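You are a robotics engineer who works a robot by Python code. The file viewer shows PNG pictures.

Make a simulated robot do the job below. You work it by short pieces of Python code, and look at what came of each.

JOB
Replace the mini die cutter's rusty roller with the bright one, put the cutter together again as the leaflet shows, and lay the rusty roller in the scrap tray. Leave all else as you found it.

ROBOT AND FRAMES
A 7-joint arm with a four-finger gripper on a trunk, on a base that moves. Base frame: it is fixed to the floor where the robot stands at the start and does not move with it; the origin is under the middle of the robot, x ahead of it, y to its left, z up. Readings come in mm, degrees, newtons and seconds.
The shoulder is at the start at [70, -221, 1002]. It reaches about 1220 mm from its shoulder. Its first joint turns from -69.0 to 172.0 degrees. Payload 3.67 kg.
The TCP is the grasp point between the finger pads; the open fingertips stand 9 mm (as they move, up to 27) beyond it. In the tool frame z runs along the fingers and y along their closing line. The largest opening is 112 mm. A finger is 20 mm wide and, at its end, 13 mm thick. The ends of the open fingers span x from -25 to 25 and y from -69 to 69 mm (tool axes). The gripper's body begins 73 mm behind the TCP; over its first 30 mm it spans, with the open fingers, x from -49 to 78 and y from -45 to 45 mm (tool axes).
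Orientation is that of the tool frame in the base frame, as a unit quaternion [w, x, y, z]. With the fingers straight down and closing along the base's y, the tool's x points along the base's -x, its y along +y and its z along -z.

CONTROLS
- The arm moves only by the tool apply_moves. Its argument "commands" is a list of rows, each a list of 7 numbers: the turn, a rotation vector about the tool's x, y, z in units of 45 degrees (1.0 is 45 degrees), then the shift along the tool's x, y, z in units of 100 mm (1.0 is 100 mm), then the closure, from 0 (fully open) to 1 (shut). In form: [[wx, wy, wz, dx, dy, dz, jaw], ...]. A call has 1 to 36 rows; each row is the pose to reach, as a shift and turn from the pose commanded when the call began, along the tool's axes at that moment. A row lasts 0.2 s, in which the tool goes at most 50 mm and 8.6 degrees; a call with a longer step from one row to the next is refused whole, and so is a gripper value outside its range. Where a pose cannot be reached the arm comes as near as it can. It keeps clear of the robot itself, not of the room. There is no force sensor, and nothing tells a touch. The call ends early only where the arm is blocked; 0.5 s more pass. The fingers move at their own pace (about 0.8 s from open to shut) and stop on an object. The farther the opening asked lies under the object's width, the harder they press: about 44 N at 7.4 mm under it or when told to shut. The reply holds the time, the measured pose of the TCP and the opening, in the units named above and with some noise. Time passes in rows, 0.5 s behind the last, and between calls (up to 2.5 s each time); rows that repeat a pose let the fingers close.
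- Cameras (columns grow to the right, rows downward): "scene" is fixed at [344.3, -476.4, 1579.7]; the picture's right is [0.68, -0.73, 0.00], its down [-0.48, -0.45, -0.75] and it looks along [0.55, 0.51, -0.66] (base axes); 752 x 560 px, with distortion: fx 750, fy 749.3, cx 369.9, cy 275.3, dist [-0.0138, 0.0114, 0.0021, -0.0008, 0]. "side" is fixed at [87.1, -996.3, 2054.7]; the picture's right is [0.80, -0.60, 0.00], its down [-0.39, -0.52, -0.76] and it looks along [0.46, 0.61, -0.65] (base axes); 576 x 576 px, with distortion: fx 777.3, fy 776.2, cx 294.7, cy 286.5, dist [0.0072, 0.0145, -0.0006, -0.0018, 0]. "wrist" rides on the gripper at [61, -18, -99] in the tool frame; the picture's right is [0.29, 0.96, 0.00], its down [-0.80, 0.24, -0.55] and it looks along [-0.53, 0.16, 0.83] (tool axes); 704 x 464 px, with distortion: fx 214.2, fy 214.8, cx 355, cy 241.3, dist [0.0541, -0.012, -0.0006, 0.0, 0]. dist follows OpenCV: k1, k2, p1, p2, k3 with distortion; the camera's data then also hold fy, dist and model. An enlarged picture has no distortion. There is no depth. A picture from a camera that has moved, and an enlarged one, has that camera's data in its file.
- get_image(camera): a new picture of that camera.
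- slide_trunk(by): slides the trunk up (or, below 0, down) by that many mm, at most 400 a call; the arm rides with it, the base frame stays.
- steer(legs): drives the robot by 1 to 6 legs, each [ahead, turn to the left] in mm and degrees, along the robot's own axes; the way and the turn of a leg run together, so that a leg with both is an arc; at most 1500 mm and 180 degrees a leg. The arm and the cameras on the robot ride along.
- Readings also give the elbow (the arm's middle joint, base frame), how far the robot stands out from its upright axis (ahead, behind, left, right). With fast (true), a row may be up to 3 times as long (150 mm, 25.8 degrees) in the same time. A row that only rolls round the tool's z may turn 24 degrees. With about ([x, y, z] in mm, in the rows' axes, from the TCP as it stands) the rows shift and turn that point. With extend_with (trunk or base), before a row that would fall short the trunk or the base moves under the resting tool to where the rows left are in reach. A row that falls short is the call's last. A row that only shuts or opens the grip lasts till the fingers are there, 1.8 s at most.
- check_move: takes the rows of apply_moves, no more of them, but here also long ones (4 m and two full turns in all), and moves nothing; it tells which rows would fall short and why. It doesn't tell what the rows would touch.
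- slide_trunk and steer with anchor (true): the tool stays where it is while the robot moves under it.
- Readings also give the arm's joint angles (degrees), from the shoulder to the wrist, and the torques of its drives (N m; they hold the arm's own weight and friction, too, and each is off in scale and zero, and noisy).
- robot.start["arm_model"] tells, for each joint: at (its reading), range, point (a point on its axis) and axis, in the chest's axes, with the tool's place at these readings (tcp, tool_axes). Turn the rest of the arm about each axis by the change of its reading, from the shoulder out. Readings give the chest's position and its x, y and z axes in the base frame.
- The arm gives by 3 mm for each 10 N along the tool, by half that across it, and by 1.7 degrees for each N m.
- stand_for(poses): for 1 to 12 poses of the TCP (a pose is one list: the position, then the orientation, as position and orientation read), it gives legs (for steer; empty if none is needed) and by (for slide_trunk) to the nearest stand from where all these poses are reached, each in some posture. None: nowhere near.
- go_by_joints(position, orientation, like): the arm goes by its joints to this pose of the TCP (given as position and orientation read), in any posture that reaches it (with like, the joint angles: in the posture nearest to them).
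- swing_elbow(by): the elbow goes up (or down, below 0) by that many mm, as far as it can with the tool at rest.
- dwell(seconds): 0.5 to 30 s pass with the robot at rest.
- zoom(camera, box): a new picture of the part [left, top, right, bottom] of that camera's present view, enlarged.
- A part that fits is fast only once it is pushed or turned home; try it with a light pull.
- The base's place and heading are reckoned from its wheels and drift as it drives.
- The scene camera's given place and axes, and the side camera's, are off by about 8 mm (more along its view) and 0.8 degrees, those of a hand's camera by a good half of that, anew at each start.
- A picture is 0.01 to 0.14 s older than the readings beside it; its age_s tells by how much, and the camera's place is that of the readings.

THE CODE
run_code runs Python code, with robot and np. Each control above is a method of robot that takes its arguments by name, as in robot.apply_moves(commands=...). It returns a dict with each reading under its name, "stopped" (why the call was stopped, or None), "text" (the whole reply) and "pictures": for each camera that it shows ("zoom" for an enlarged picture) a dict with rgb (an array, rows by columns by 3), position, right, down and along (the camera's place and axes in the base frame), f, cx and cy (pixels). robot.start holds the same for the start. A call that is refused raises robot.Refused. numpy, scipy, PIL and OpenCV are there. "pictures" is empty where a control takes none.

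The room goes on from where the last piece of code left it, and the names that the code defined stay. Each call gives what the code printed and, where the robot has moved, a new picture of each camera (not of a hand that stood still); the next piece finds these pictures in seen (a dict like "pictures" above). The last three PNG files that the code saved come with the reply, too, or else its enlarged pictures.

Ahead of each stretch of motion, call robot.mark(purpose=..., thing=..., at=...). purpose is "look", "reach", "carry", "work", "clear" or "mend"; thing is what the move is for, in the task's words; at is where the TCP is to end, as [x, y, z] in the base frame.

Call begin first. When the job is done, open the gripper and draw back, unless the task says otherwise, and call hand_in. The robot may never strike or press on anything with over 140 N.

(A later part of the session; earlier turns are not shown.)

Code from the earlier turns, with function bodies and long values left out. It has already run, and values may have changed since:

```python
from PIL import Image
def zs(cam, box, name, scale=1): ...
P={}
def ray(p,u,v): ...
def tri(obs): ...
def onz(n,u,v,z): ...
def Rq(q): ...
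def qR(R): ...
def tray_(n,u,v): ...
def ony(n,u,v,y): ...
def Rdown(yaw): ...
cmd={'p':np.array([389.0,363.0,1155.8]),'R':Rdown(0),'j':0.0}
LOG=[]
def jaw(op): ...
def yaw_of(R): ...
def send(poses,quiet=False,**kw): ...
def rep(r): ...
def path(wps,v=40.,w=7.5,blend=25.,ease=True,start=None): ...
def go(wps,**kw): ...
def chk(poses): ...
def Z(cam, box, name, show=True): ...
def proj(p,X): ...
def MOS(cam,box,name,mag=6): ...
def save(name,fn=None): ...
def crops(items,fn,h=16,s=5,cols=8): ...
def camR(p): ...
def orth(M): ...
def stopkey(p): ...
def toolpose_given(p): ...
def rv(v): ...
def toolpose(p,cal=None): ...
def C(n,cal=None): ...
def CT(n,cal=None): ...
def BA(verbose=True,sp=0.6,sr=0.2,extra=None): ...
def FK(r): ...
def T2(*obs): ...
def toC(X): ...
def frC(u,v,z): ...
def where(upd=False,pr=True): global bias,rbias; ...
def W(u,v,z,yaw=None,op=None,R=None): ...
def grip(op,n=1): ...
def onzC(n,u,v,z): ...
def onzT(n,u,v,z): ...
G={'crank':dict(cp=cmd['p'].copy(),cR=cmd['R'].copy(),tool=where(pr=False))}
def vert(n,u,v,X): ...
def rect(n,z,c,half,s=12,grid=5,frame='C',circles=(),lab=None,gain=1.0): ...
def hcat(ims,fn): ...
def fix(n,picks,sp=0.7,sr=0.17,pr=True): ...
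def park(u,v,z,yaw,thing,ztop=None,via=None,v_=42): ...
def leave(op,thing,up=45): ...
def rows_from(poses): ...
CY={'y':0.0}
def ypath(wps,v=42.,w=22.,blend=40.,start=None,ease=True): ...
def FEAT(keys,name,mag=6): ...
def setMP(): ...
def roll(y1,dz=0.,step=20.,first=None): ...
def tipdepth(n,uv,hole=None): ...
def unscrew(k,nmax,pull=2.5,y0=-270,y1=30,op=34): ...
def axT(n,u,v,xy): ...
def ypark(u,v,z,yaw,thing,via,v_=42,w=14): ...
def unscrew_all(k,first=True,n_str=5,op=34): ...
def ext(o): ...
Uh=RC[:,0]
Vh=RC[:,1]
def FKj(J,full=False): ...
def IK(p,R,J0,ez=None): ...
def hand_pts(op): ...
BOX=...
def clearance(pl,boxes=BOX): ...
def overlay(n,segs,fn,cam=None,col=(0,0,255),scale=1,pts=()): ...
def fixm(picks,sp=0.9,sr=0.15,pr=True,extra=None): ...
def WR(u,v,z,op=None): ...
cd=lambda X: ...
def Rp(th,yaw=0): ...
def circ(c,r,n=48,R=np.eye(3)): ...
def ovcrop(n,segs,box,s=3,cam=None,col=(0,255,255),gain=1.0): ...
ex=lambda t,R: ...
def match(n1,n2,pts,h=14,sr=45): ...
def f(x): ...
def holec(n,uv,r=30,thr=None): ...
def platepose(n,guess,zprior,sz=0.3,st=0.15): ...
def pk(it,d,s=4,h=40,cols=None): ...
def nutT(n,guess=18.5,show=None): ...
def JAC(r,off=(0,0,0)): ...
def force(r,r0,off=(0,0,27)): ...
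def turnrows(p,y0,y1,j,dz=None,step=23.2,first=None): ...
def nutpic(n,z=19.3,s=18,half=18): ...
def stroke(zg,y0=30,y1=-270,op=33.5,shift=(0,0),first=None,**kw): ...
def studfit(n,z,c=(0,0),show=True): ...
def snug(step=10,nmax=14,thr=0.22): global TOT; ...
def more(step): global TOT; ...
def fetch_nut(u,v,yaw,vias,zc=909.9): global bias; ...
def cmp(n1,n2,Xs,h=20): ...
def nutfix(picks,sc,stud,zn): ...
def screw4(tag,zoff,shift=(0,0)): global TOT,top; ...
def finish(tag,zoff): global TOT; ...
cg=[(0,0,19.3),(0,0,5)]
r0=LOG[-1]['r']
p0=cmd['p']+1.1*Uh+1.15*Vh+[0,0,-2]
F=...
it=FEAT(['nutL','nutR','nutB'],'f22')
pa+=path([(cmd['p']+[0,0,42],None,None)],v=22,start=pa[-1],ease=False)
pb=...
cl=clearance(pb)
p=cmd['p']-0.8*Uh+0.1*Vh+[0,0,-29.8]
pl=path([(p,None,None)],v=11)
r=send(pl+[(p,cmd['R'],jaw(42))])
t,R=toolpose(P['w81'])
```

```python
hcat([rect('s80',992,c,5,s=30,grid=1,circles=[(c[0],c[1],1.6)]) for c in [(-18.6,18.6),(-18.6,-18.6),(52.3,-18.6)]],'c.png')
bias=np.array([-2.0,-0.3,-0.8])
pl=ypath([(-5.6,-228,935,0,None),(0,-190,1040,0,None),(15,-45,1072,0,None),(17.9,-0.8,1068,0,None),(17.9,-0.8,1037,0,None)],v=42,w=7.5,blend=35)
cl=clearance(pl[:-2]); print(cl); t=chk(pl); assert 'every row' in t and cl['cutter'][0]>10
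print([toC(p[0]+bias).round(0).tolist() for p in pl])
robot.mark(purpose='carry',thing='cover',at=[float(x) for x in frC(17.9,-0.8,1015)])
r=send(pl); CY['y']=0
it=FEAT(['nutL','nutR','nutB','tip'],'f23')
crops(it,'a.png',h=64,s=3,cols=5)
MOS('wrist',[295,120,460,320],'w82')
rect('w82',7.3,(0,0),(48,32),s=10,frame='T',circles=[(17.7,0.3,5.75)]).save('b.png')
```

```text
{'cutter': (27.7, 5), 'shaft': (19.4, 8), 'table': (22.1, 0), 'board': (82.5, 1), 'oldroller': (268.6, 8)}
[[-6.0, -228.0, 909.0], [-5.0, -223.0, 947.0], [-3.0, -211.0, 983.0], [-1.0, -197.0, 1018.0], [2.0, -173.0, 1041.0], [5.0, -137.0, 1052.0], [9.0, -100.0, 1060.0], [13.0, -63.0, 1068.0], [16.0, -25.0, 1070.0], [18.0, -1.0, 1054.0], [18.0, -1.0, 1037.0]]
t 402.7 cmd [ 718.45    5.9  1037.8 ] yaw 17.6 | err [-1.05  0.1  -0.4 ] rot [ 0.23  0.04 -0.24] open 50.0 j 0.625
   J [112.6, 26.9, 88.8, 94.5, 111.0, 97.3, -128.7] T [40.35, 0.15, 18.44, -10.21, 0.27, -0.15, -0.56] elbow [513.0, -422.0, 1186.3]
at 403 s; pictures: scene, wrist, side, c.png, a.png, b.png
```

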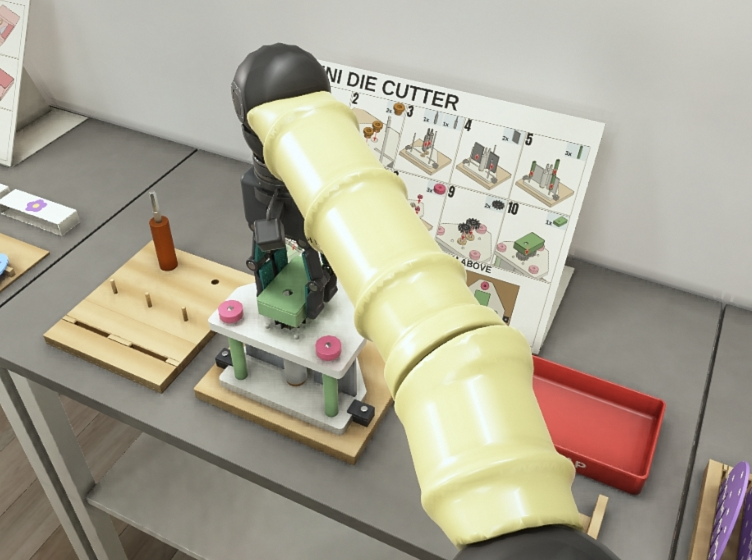

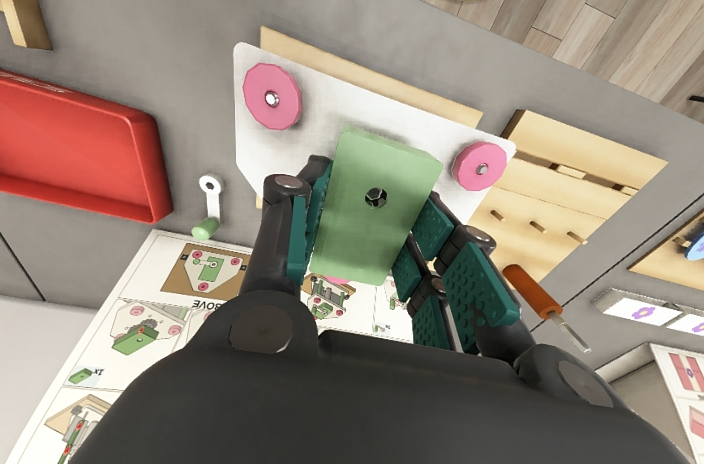

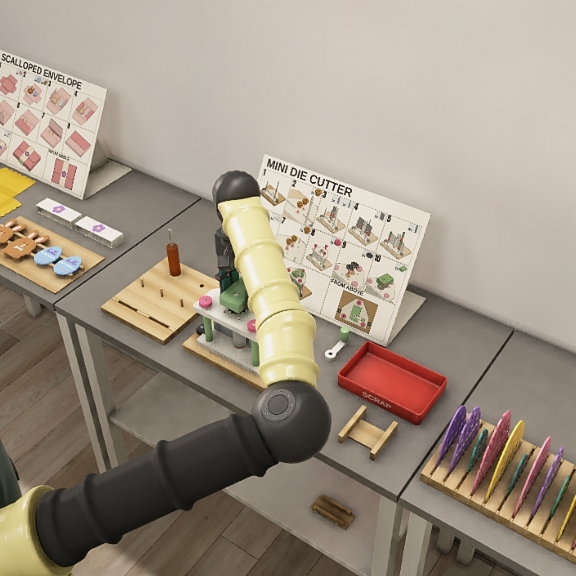

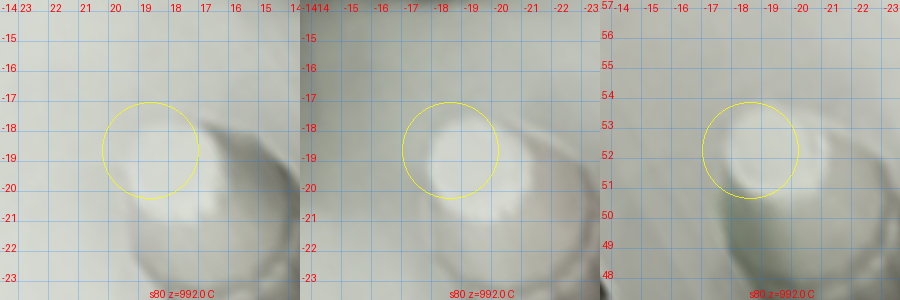

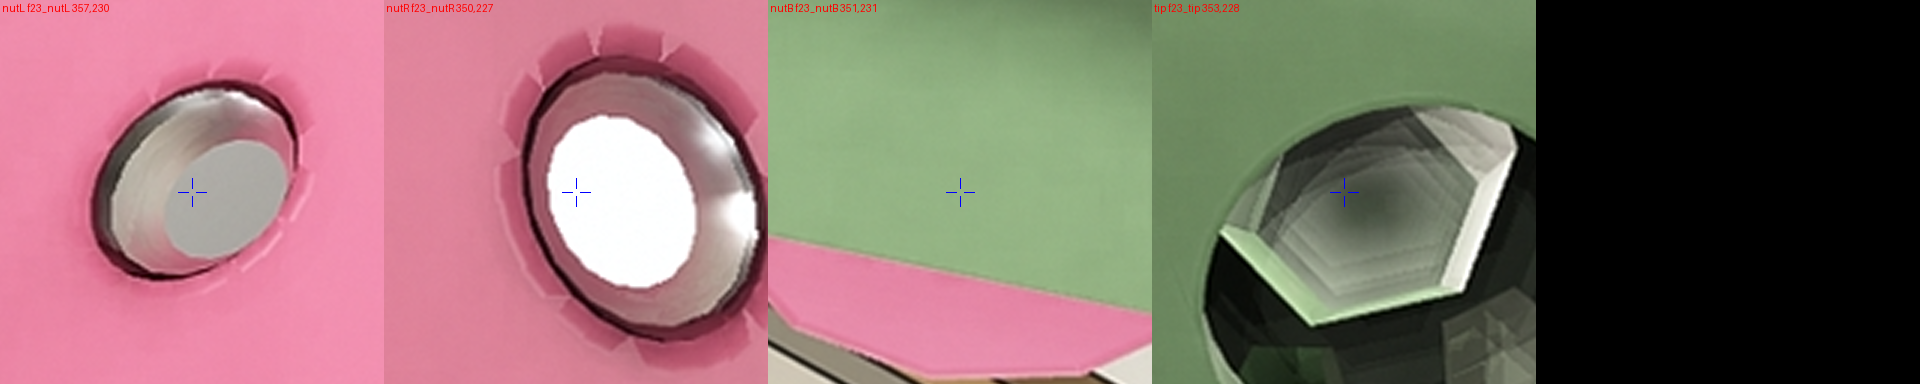

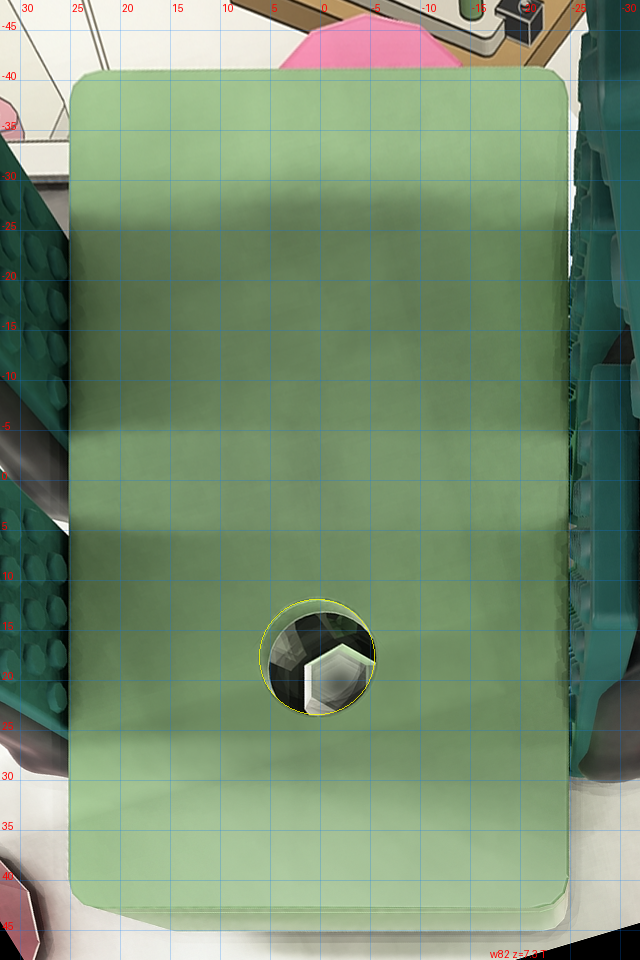

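```python
t,R=fixm(pk(it,{'nutL':(226,199),'nutR':(622,201)},s=3,h=64))
print('centre bottom',toC(t+R@np.array([0.8,0.2,27.8])),'hole',toC(t+R@np.array([17.7,0.25,10])))
rect('w82',1023.3,(0,0),7,s=40,grid=1,circles=[(0.35,-0.45,3.3)]).save('a.png')
```

```text
fix corr [ 0.48 -1.09 -0.02 -0.03 -0.01 -0.01] res [-0.1  0.  -0.1 -0. ] 
   tool C [  17.84   -0.2  1038.  ] rot dev C [ 0.11  0.21 -0.08] dev [-2.24  0.25  0.2 ]
centre bottom [  16.94    0.05 1010.2 ] hole [   0.11    0.1  1028.06]
at 403 s; pictures: a.png
```

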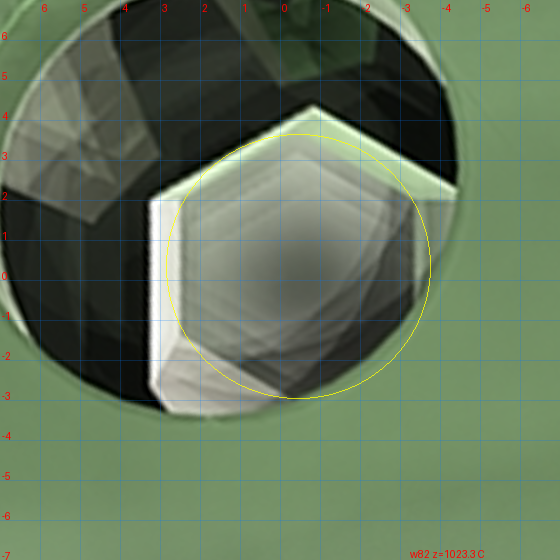

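```python
r0=LOG[-1]['r']
p0=cmd['p']+0.2*Uh-0.45*Vh+[0,0,-3]
r=send(path([(p0,None,None)],v=3.2,ease=False)+path([(p0+[0,0,-18.5],None,None)],v=4,start=(p0,cmd['R'],cmd['j']),ease=False))
F=force(r,r0); print(F)
if F[0][2]<4:
    robot.mark(purpose='work',thing='cover',at=[float(x) for x in frC(17.9,-0.6,1015)])
    r=send(path([(cmd['p']+[0,0,-6.2],None,None)],v=3.2,ease=False)); print(force(r,r0))
it=FEAT(['nutL','nutR'],'f24')
crops(it,'a.png',h=64,s=3,cols=5)
MOS('wrist',[295,120,460,320],'w83')
rect('w83',7.3,(0,0),(48,32),s=10,frame='T',circles=[(17.7,0.3,5.75)]).save('b.png')
MOS('scene',[235,265,345,355],'s83'); save('s83')
```

```text
t 404.1 cmd [ 718.78    5.53 1016.3 ] yaw 17.6 | err [-1.08  0.47 -0.5 ] rot [ 0.23  0.04 -0.24] open 50.0 j 0.625
   J [111.5, 27.3, 88.0, 95.8, 109.9, 95.8, -128.3] T [39.46, 0.54, 17.79, -10.0, 0.32, -0.2, -0.54] elbow [517.7, -427.5, 1177.0]
(array([-0. , -0.1,  1.3]), array([ 0.1, -1.3,  0.1,  0. , -0.5,  0.5, -0.4]))
t 404.6 cmd [ 718.78    5.53 1010.1 ] yaw 17.6 | err [-2.28  0.37  5.5 ] rot [ 0.24 -0.08 -0.22] open 50.0 j 0.625
   J [111.3, 27.5, 88.0, 95.9, 109.8, 95.4, -128.3] T [33.63, -2.65, 9.79, -7.39, 0.12, 1.61, -0.47] elbow [516.9, -428.6, 1175.3]
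(array([ 4.4,  4.3, 13.8]), array([-5.1, 10.8,  3. , -0.3,  3.6, -3.2, -1.8]))
at 405 s; pictures: scene, wrist, side, a.png, b.png, s83.png
```

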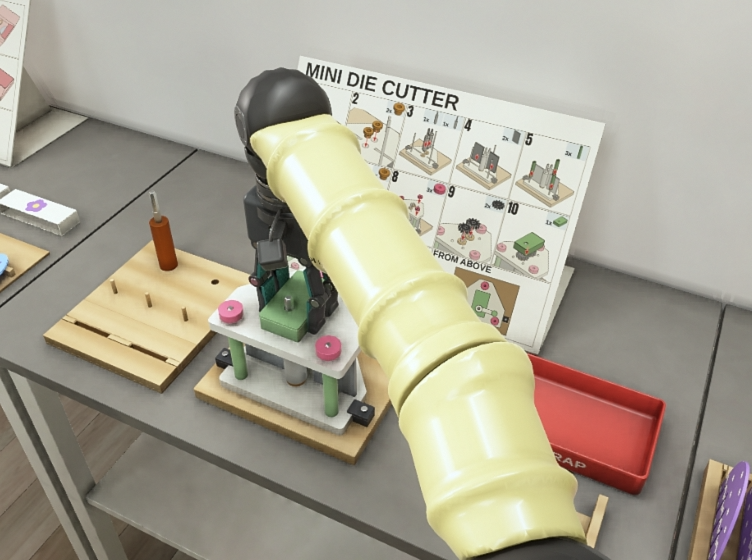

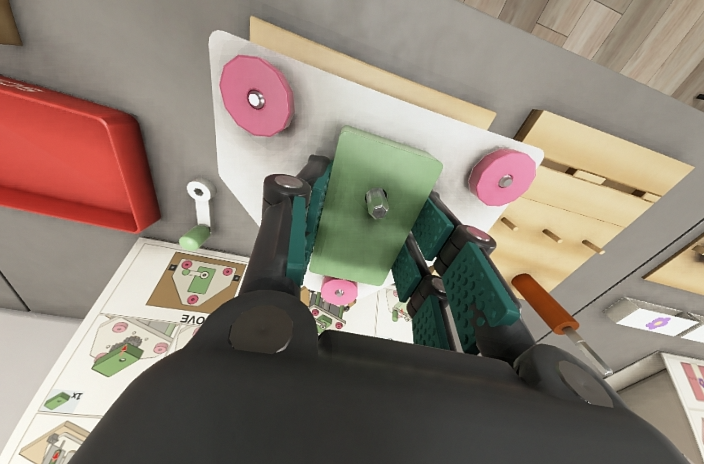

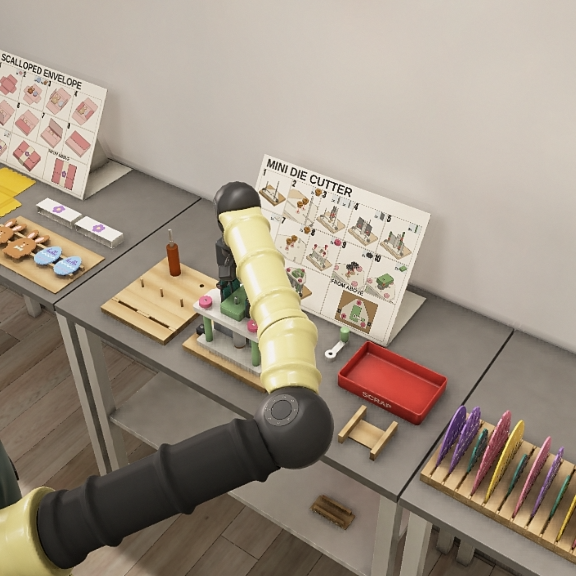

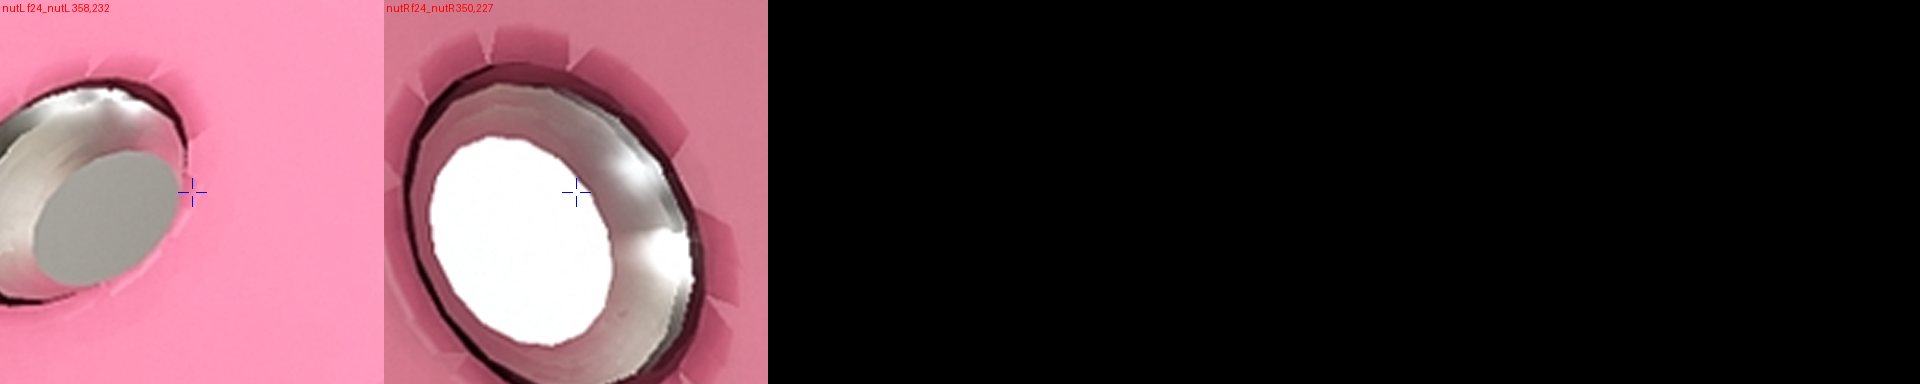

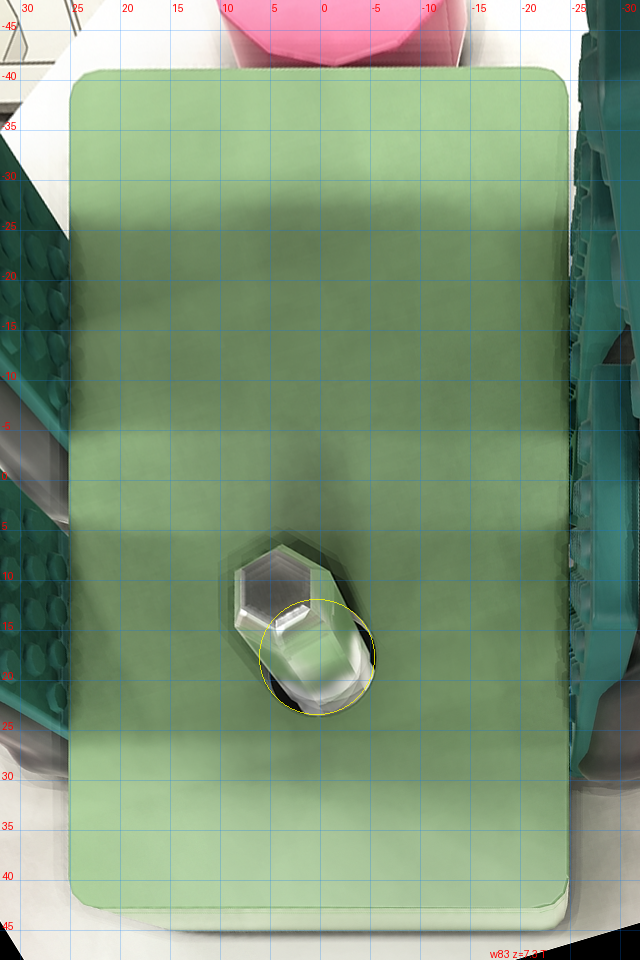

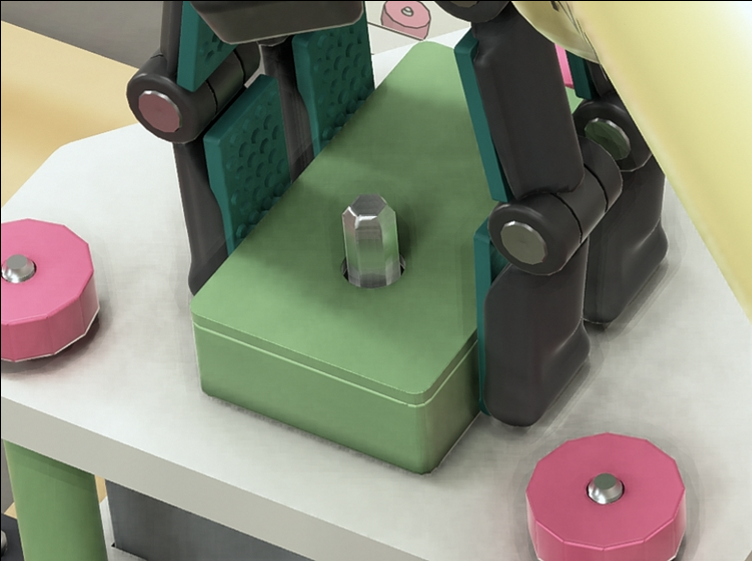

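```python
t,R=fixm(pk(it,{'nutL':(106,219),'nutR':(521,241)},s=3,h=64))
print('centre bottom',toC(t+R@np.array([0.8,0.2,27.8])))
XS=[('cFL',frC(-24,24,1007)),('cFR',frC(-24,-24,1007)),('cFRb',frC(-24,-24,988))]
print(cmp('s83','s9',XS,h=20))
robot.mark(purpose='clear',thing='cover',at=[float(x) for x in cmd['p']+[0,0,50]])
pa=[(cmd['p']+[0,0,4],cmd['R'],jaw(52)),(cmd['p']+[0,0,5],cmd['R'],jaw(59))]; pa+=path([(cmd['p']+[0,0,50],None,None)],v=24,start=pa[-1],ease=False)
bias=np.array([-1.9,-0.5,-0.6])
pb=ypath([(35,-35,1066,0,52),(97,-150,1040,0,38),(101,-164,985,0,36),(101,-164,915,0,36)],v=44,w=7.5,blend=40,start=(pa[-1],CY['y']))
BOX['cover']=((-25,-25,987),(59,25,1008))
cl=clearance(pb); print(len(pb),cl); t=chk(pa+pb); assert 'every row' in t and cl['cutter'][0]>12 and cl['shaft'][0]>6,t
r=send(pa,quiet=True)
robot.mark(purpose='reach',thing='crank',at=[float(x) for x in frC(101,-164,888.5)])
r=send(pb); CY['y']=0
MOS('wrist',[305,160,415,310],'w84'); t,R=toolpose(P['w84']); print(toC(t))
ck=[(0,0,11),(0,0,5)]
rect('w84',41,(-20,0),(42,20),s=11,frame='T',circles=ck).save('a.png')
MOS('scene',[205,255,370,385],'s84')
hcat([rect('s84',1007.5,(17,0),(48,32),s=10,circles=[(0,0,5.75)]),rect('s9',1007.5,(17,0),(48,32),s=10,circles=[(0,0,5.75)])],'b.png')
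```

```text
fix corr [-1.73  0.85  0.54  0.02  0.02  0.03] res [ 0.1 -0.1  0.   0. ] 
   tool C [  17.96   -0.78 1015.02] rot dev C [ 0.38 -0.15 -0.06] dev [-2.28  0.1   4.92]
centre bottom [ 17.23  -0.4  987.22]
[('cFL', [-2.9, -44.8], np.float64(0.68)), ('cFR', [2.6, 0.6], np.float64(0.82)), ('cFRb', [3.6, 0.8], np.float64(0.95))]
8 {'cutter': (18.9, 3), 'shaft': (12.4, 0), 'table': (28.0, 7), 'board': (23.0, 7), 'oldroller': (256.0, 0), 'cover': (25.5, 1)}
t 407.9 cmd [ 846.91 -124.33  915.6 ] yaw 17.6 | err [ 0.29  1.03 -1.6 ] rot [-0.04  0.23  0.01] open 36.0 j 0.679
   J [103.7, 32.5, 84.0, 83.5, 101.5, 92.9, -146.8] T [44.89, -0.54, 19.02, -7.23, 0.25, -0.22, -0.46] elbow [516.8, -471.8, 1107.0]
[ 102.01 -161.85  913.8 ]
at 408 s; pictures: scene, wrist, side, a.png, b.png
```

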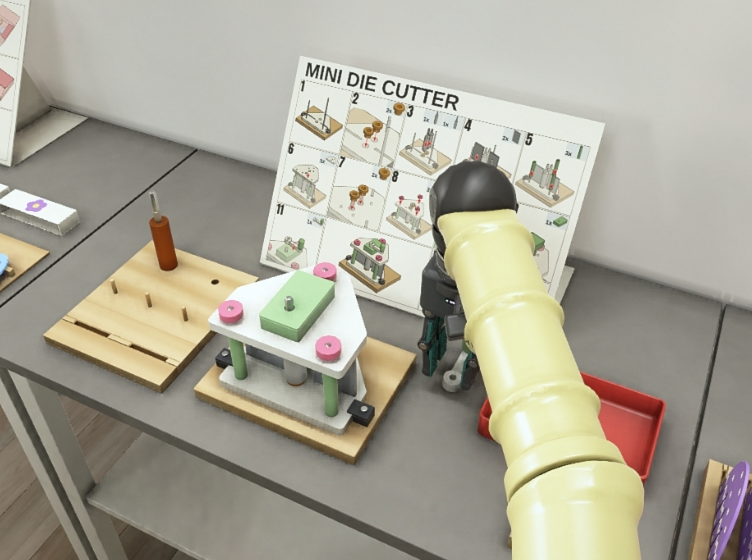

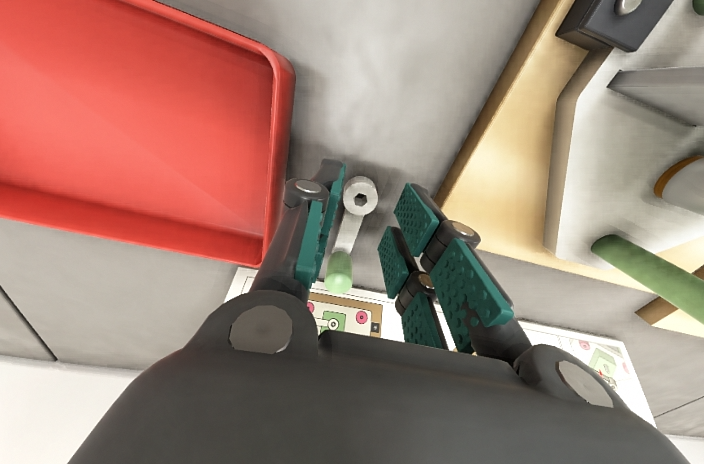

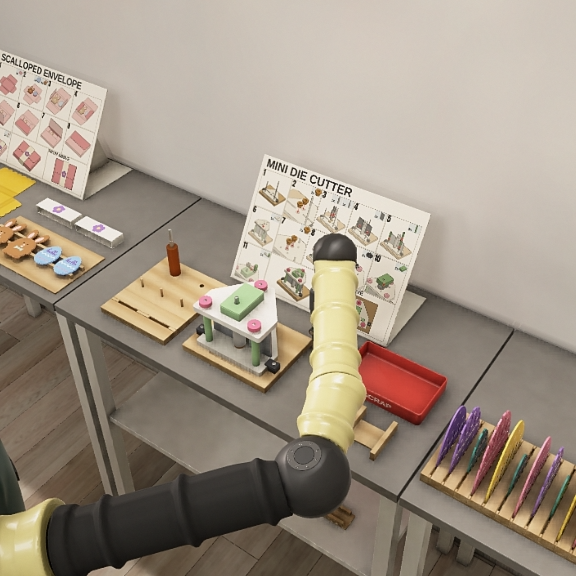

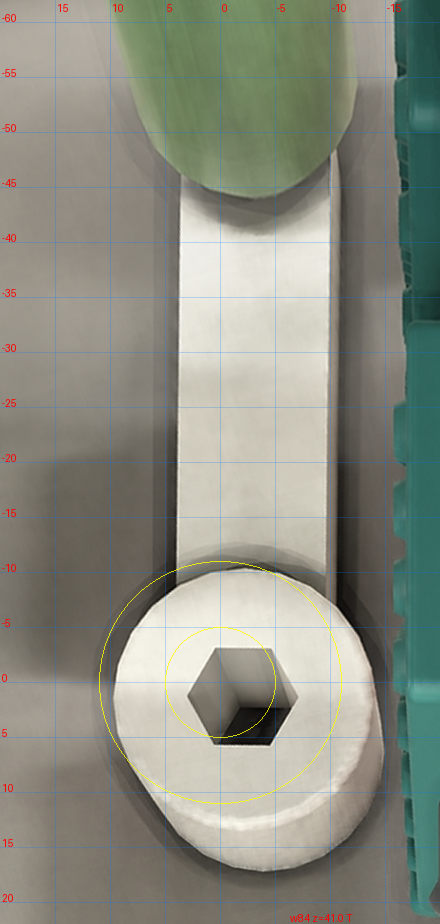

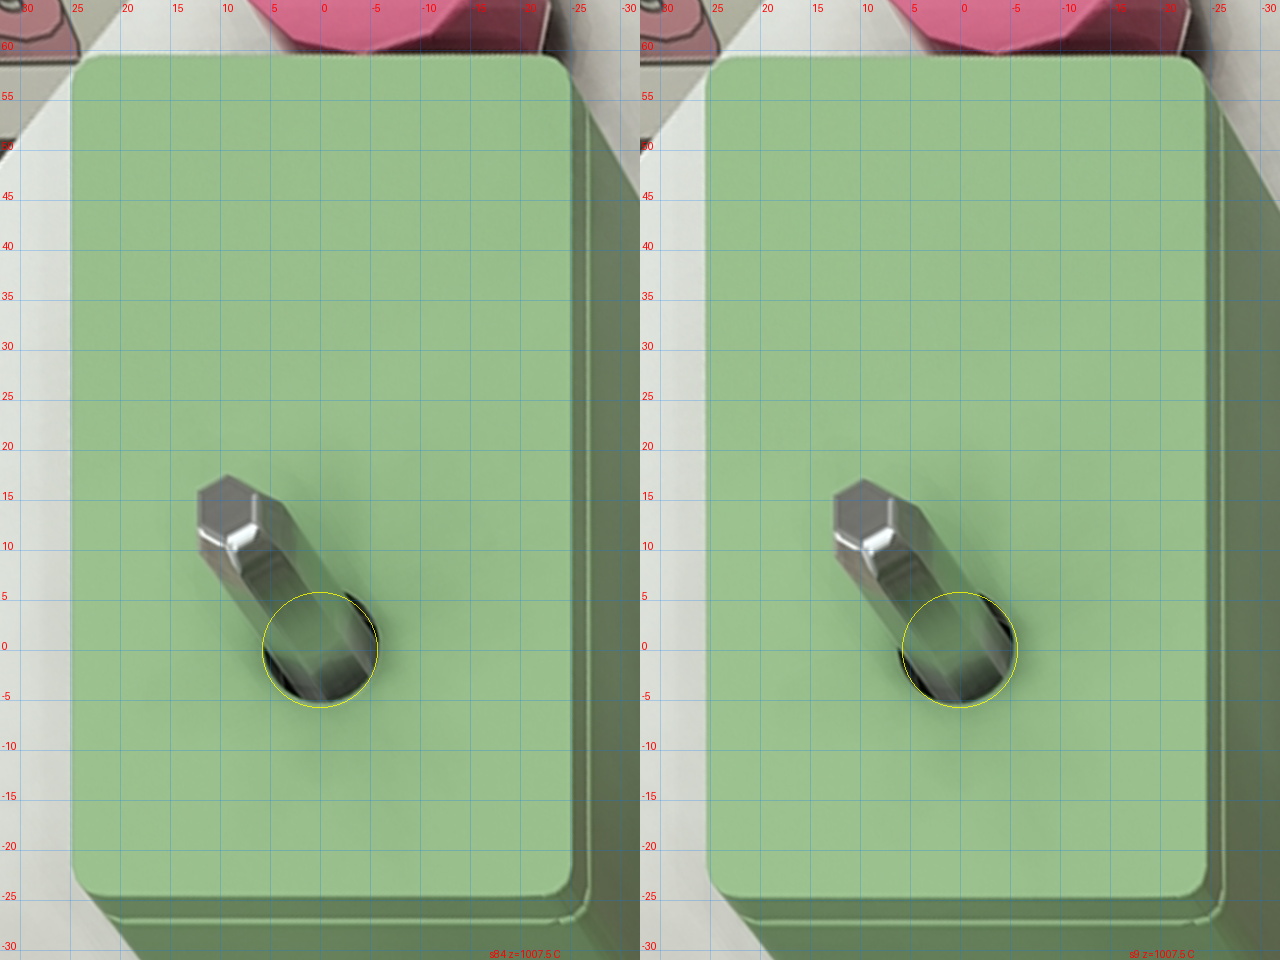

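```python
ck=[(0,0,12),(0,0,5)]
hcat([rect('w84',41,(0,0),(18,18),s=16,frame='T',grid=2,circles=ck),rect('w10',14.4,(0,0),(18,18),s=16,frame='T',grid=2,circles=ck),rect('w8',14.4,(0,0),(18,18),s=16,frame='T',grid=2,circles=ck)],'a.png')
print(toC(G['crank']['cp']),toC(G['crank']['park'][0]))
for i in range(0,8):
    l=LOG[i]; r=l['r']; print(i,r['clock'],toC(l['cp']).round(1),toC(r['position']).round(1),r['opening'],r['joint torques'])
rect('s1',1023.8,(0,-20),(25,50),s=12).save('b.png')
```

```text
[   2.15   -1.64 1038.02] [ 101.2  -163.99  888.3 ]
0 2.1 [ -56.4  216.2 1150. ] [ -55.1  215.  1148.8] 89.8 [35.63, 7.68, 16.13, -12.6, 0.18, -0.09, -0.53]
1 4.2 [   6.3   33.7 1125. ] [   6.5   33.5 1126.1] 79.0 [38.31, 0.71, 16.76, -12.06, 0.3, -0.18, -0.59]
2 5.2 [  -0.6   -0.2 1078. ] [  -3.5   -1.3 1077.8] 47.6 [38.82, -1.33, 17.35, -11.97, 0.36, -0.13, -0.52]
3 6.8 [   2.2   -1.6 1038. ] [   0.8   -1.7 1036.5] 21.8 [38.47, -0.09, 18.05, -11.22, 0.28, -0.29, -0.47]
4 7.9 [   2.2   -1.6 1068. ] [   0.5   -1.7 1067.9] 21.8 [37.71, -0.68, 17.45, -11.62, 0.32, -0.19, -0.55]
5 11.9 [ 101.2 -164.   888.3] [ 100.8 -164.4  889.5] 21.8 [41.3, -0.52, 16.99, -6.62, 0.43, 0.05, -0.43]
6 15.0 [  18.2   -1.  1062. ] [  17.5   -1.2 1063.9] 64.9 [38.93, 0.34, 17.75, -10.67, 0.31, -0.16, -0.55]
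7 16.7 [  18.7   -0.5 1017.2] [  17.5   -1.  1015.8] 50.1 [39.39, 0.93, 17.76, -10.21, 0.19, -0.09, -0.56]
at 408 s; pictures: a.png, b.png
```

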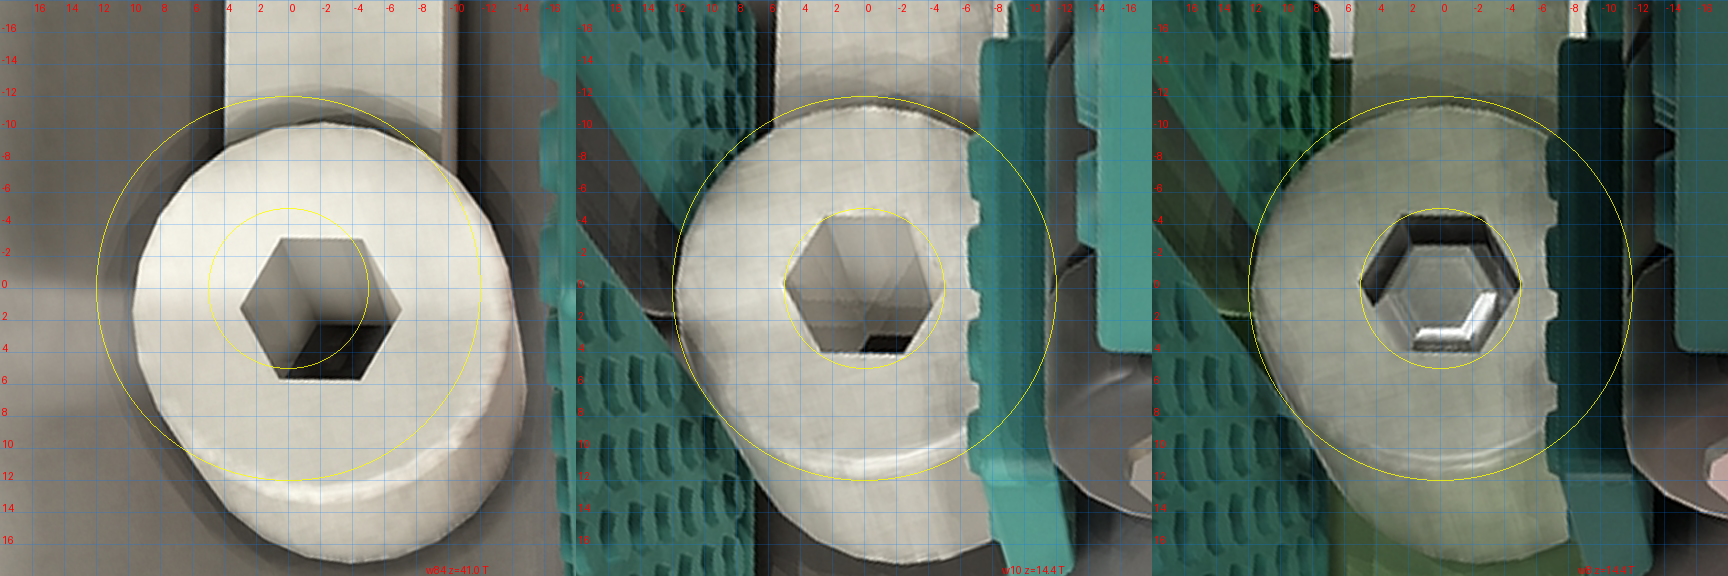

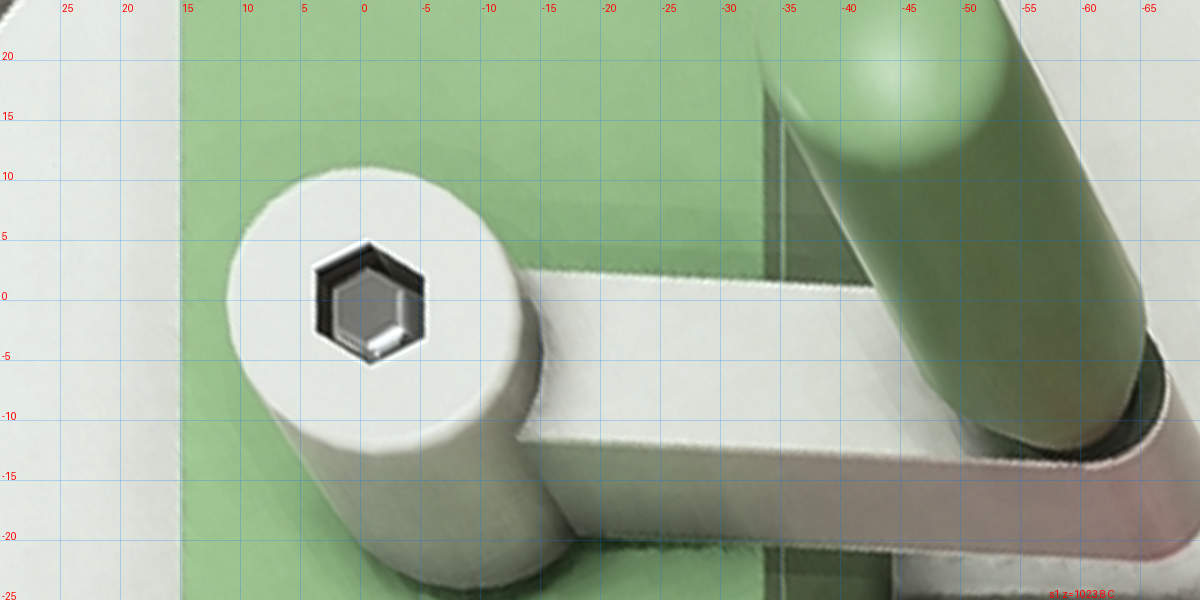

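```python
hcat([rect('w84',41,(2,-2),(9,9),s=36,frame='T',grid=1),rect('w10',14.4,(0,0),(9,9),s=36,frame='T',grid=1)],'a.png')
MOS('scene',[430,330,485,395],'s85'); 
im=Image.fromarray(P['s85']['rgb'])
print([ (n,P[n]['rgb'].shape) for n in P if n[0] in 'sd' and P[n].get('cam') in ('scene','side')])
hcat([Image.fromarray(P['s1']['rgb']),im],'b.png')
```

```text
[('s1', (561, 752, 3)), ('d1', (576, 576, 3)), ('s2', (561, 752, 3)), ('scene0', (560, 752, 3)), ('side0', (576, 576, 3)), ('d2', (576, 576, 3)), ('s3', (561, 752, 3)), ('s4', (561, 752, 3)), ('s5', (561, 752, 3)), ('s6', (561, 752, 3)), ('s7', (561, 752, 3)), ('s8', (561, 752, 3)), ('d3', (576, 576, 3)), ('s9', (781, 990, 3)), ('s10', (561, 752, 3)), ('s11', (781, 990, 3)), ('s12', (561, 752, 3)), ('s13', (561, 752, 3)), ('s14', (781, 990, 3)), ('s15', (561, 752, 3)), ('s16', (561, 752, 3)), ('s17', (561, 752, 3)), ('s18', (561, 752, 3)), ('s19', (561, 752, 3)), ('s20', (561, 752, 3)), ('s21', (561, 752, 3)), ('s22', (781, 990, 3)), ('s23', (561, 752, 3)), ('s24', (561, 752, 3)), ('s25', (781, 990, 3)), ('s26', (841, 990, 3)), ('s27', (1021, 1050, 3)), ('s28', (1111, 990, 3)), ('s29', (632, 754, 3)), ('s30', (561, 752, 3)), ('s31', (561, 752, 3)), ('s32', (561, 752, 3)), ('s33', (564, 755, 3)), ('s34', (564, 755, 3)), ('s35', (620, 755, 3)), ('s36', (620, 754, 3)), ('s37', (561, 752, 3)), ('s38', (561, 752, 3)), ('s39', (1111, 990, 3)), ('d4', (576, 576, 3)), ('s40', (1021, 1050, 3)), ('s41', (1021, 1170, 3)), ('d41', (576, 576, 3)), ('s42', (961, 1170, 3)), ('d42', (576, 600, 3)), ('s43', (961, 1170, 3)), ('s44', (961, 1170, 3)), ('s45', (931, 1170, 3)), ('s46', (781, 754, 3)), ('d46', (576, 576, 3)), ('d47b', (576, 576, 3)), ('s47', (781, 990, 3)), ('s51', (751, 840, 3)), ('s53', (561, 752, 3)), ('s54', (561,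 752, 3)), ('s55', (561, 752, 3)), ('s56', (561, 752, 3)), ('s57', (562, 754, 3)), ('s58', (781, 990, 3)), ('s60', (561, 752, 3)), ('s61', (561, 752, 3)), ('s62', (561, 752, 3)), ('s63', (561, 752, 3)), ('s67', (561, 753, 3)), ('s68', (961, 840, 3)), ('s71', (561, 752, 3)), ('s72', (781, 990, 3)), ('s76', (781, 990, 3)), ('s80', (781, 990, 3)), ('s83', (561, 752, 3)), ('s84', (781, 990, 3)), ('s85', (561, 753, 3))]
at 408 s; pictures: a.png, b.png
```

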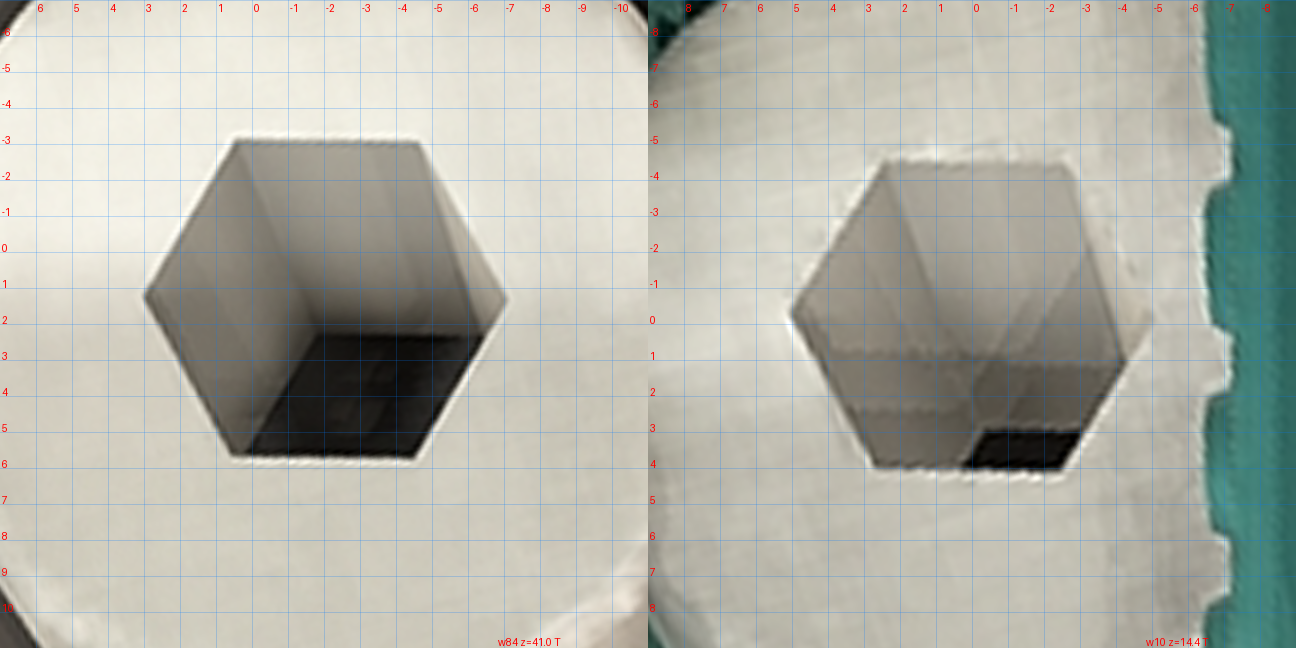

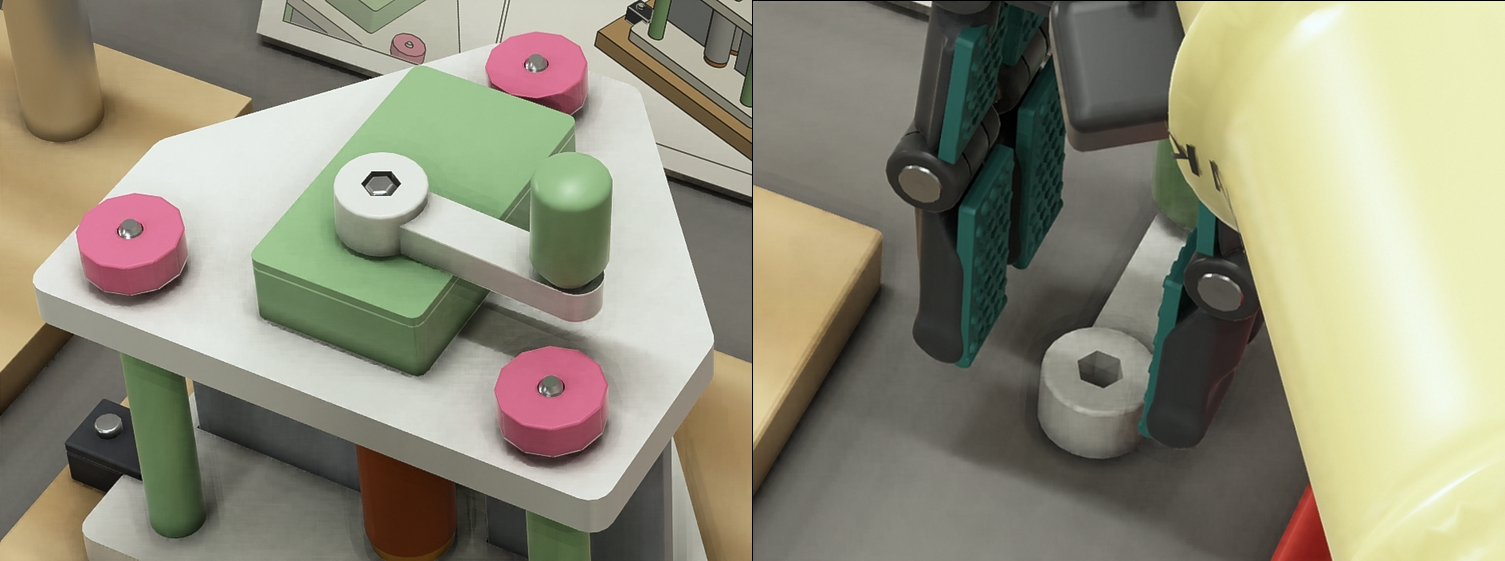

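```python
p=cmd['p']-1.3*Uh-2.0*Vh+[0,0,-25.2]
pl=path([(p+[0,0,14],None,None),(p,None,None)],v=10,blend=5)
r=send(pl+[(p,cmd['R'],jaw(13))])
MOS('wrist',[305,170,425,320],'w86'); t,R=toolpose(P['w86']); print(toC(t))
hcat([rect('w86',16,(0,0),(18,18),s=18,frame='T',grid=2,circles=ck),rect('w86',16,(0,0),(9,9),s=36,frame='T',grid=1)],'a.png')
```

```text
t 409.5 cmd [ 846.28 -126.63  890.4 ] yaw 17.6 | err [-0.98  0.33  0.  ] rot [0.08 0.24 0.01] open 21.7 j 0.884
   J [102.5, 33.1, 83.2, 84.5, 100.7, 91.3, -146.7] T [44.13, -0.76, 18.75, -7.03, 0.25, -0.24, -0.54] elbow [515.4, -476.2, 1095.3]
[ 100.24 -165.6   888.89]
at 410 s; pictures: scene, wrist, side, a.png
```

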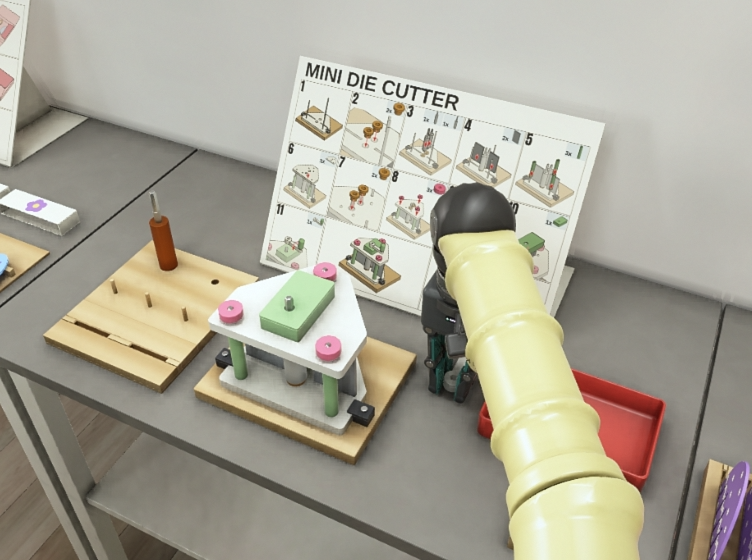

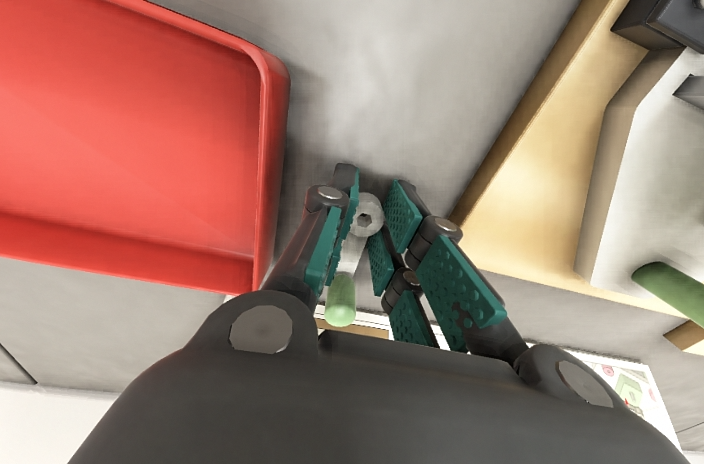

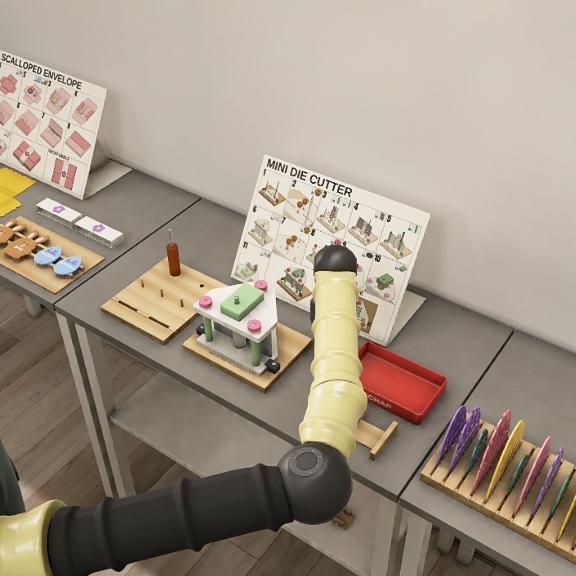

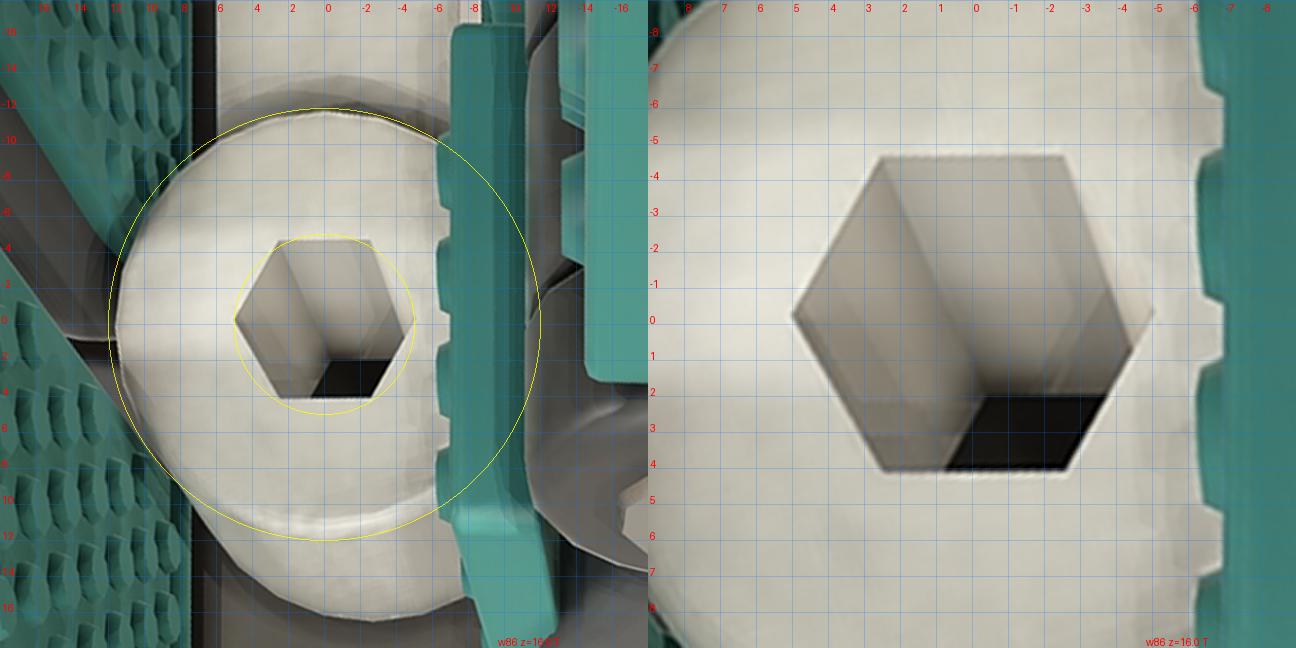

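```python
bias=np.array([-1.8,-0.2,-0.3])
pl=ypath([(100,-164,935,0,None),(80,-155,1040,-25,None),(12,-35,1074,-80,None),(0.4,-0.2,1071,-90,None),(0.4,-0.2,1056,-90,None)],v=42,w=12,blend=35)
cl=clearance(pl[:-1]); print(cl); t=chk(pl); assert 'every row' in t and cl['cutter'][0]>10
robot.mark(purpose='carry',thing='crank',at=[float(x) for x in frC(0.4,-0.2,1038)])
r=send(pl,fast=True); CY['y']=-90
it=FEAT(['nutL','nutR','nutB'],'f25')
crops(it,'a.png',h=64,s=3,cols=5)
MOS('wrist',[305,170,425,320],'w87')
hcat([rect('w87',16,(0,0),(18,18),s=18,frame='T',grid=2,circles=ck),rect('w87',16,(0,0),(9,9),s=36,frame='T',grid=1)],'b.png')
```

```text
{'cutter': (21.0, 5), 'shaft': (19.6, 9), 'table': (24.9, 0), 'board': (35.4, 0), 'oldroller': (243.7, 9), 'cover': (31.9, 7)}
t 412.2 cmd [ 701.39    1.08 1056.3 ] yaw -72.4 | err [-0.99 -2.98  0.6 ] rot [ 0.39  0.14 -0.19] open 21.7 j 0.884
   J [120.1, 27.6, 81.4, 96.3, 117.2, 92.9, -40.1] T [38.58, -1.12, 17.36, -12.22, 0.37, -0.14, -0.53] elbow [483.0, -431.9, 1236.5]
at 412 s; pictures: scene, wrist, side, a.png, b.png
```

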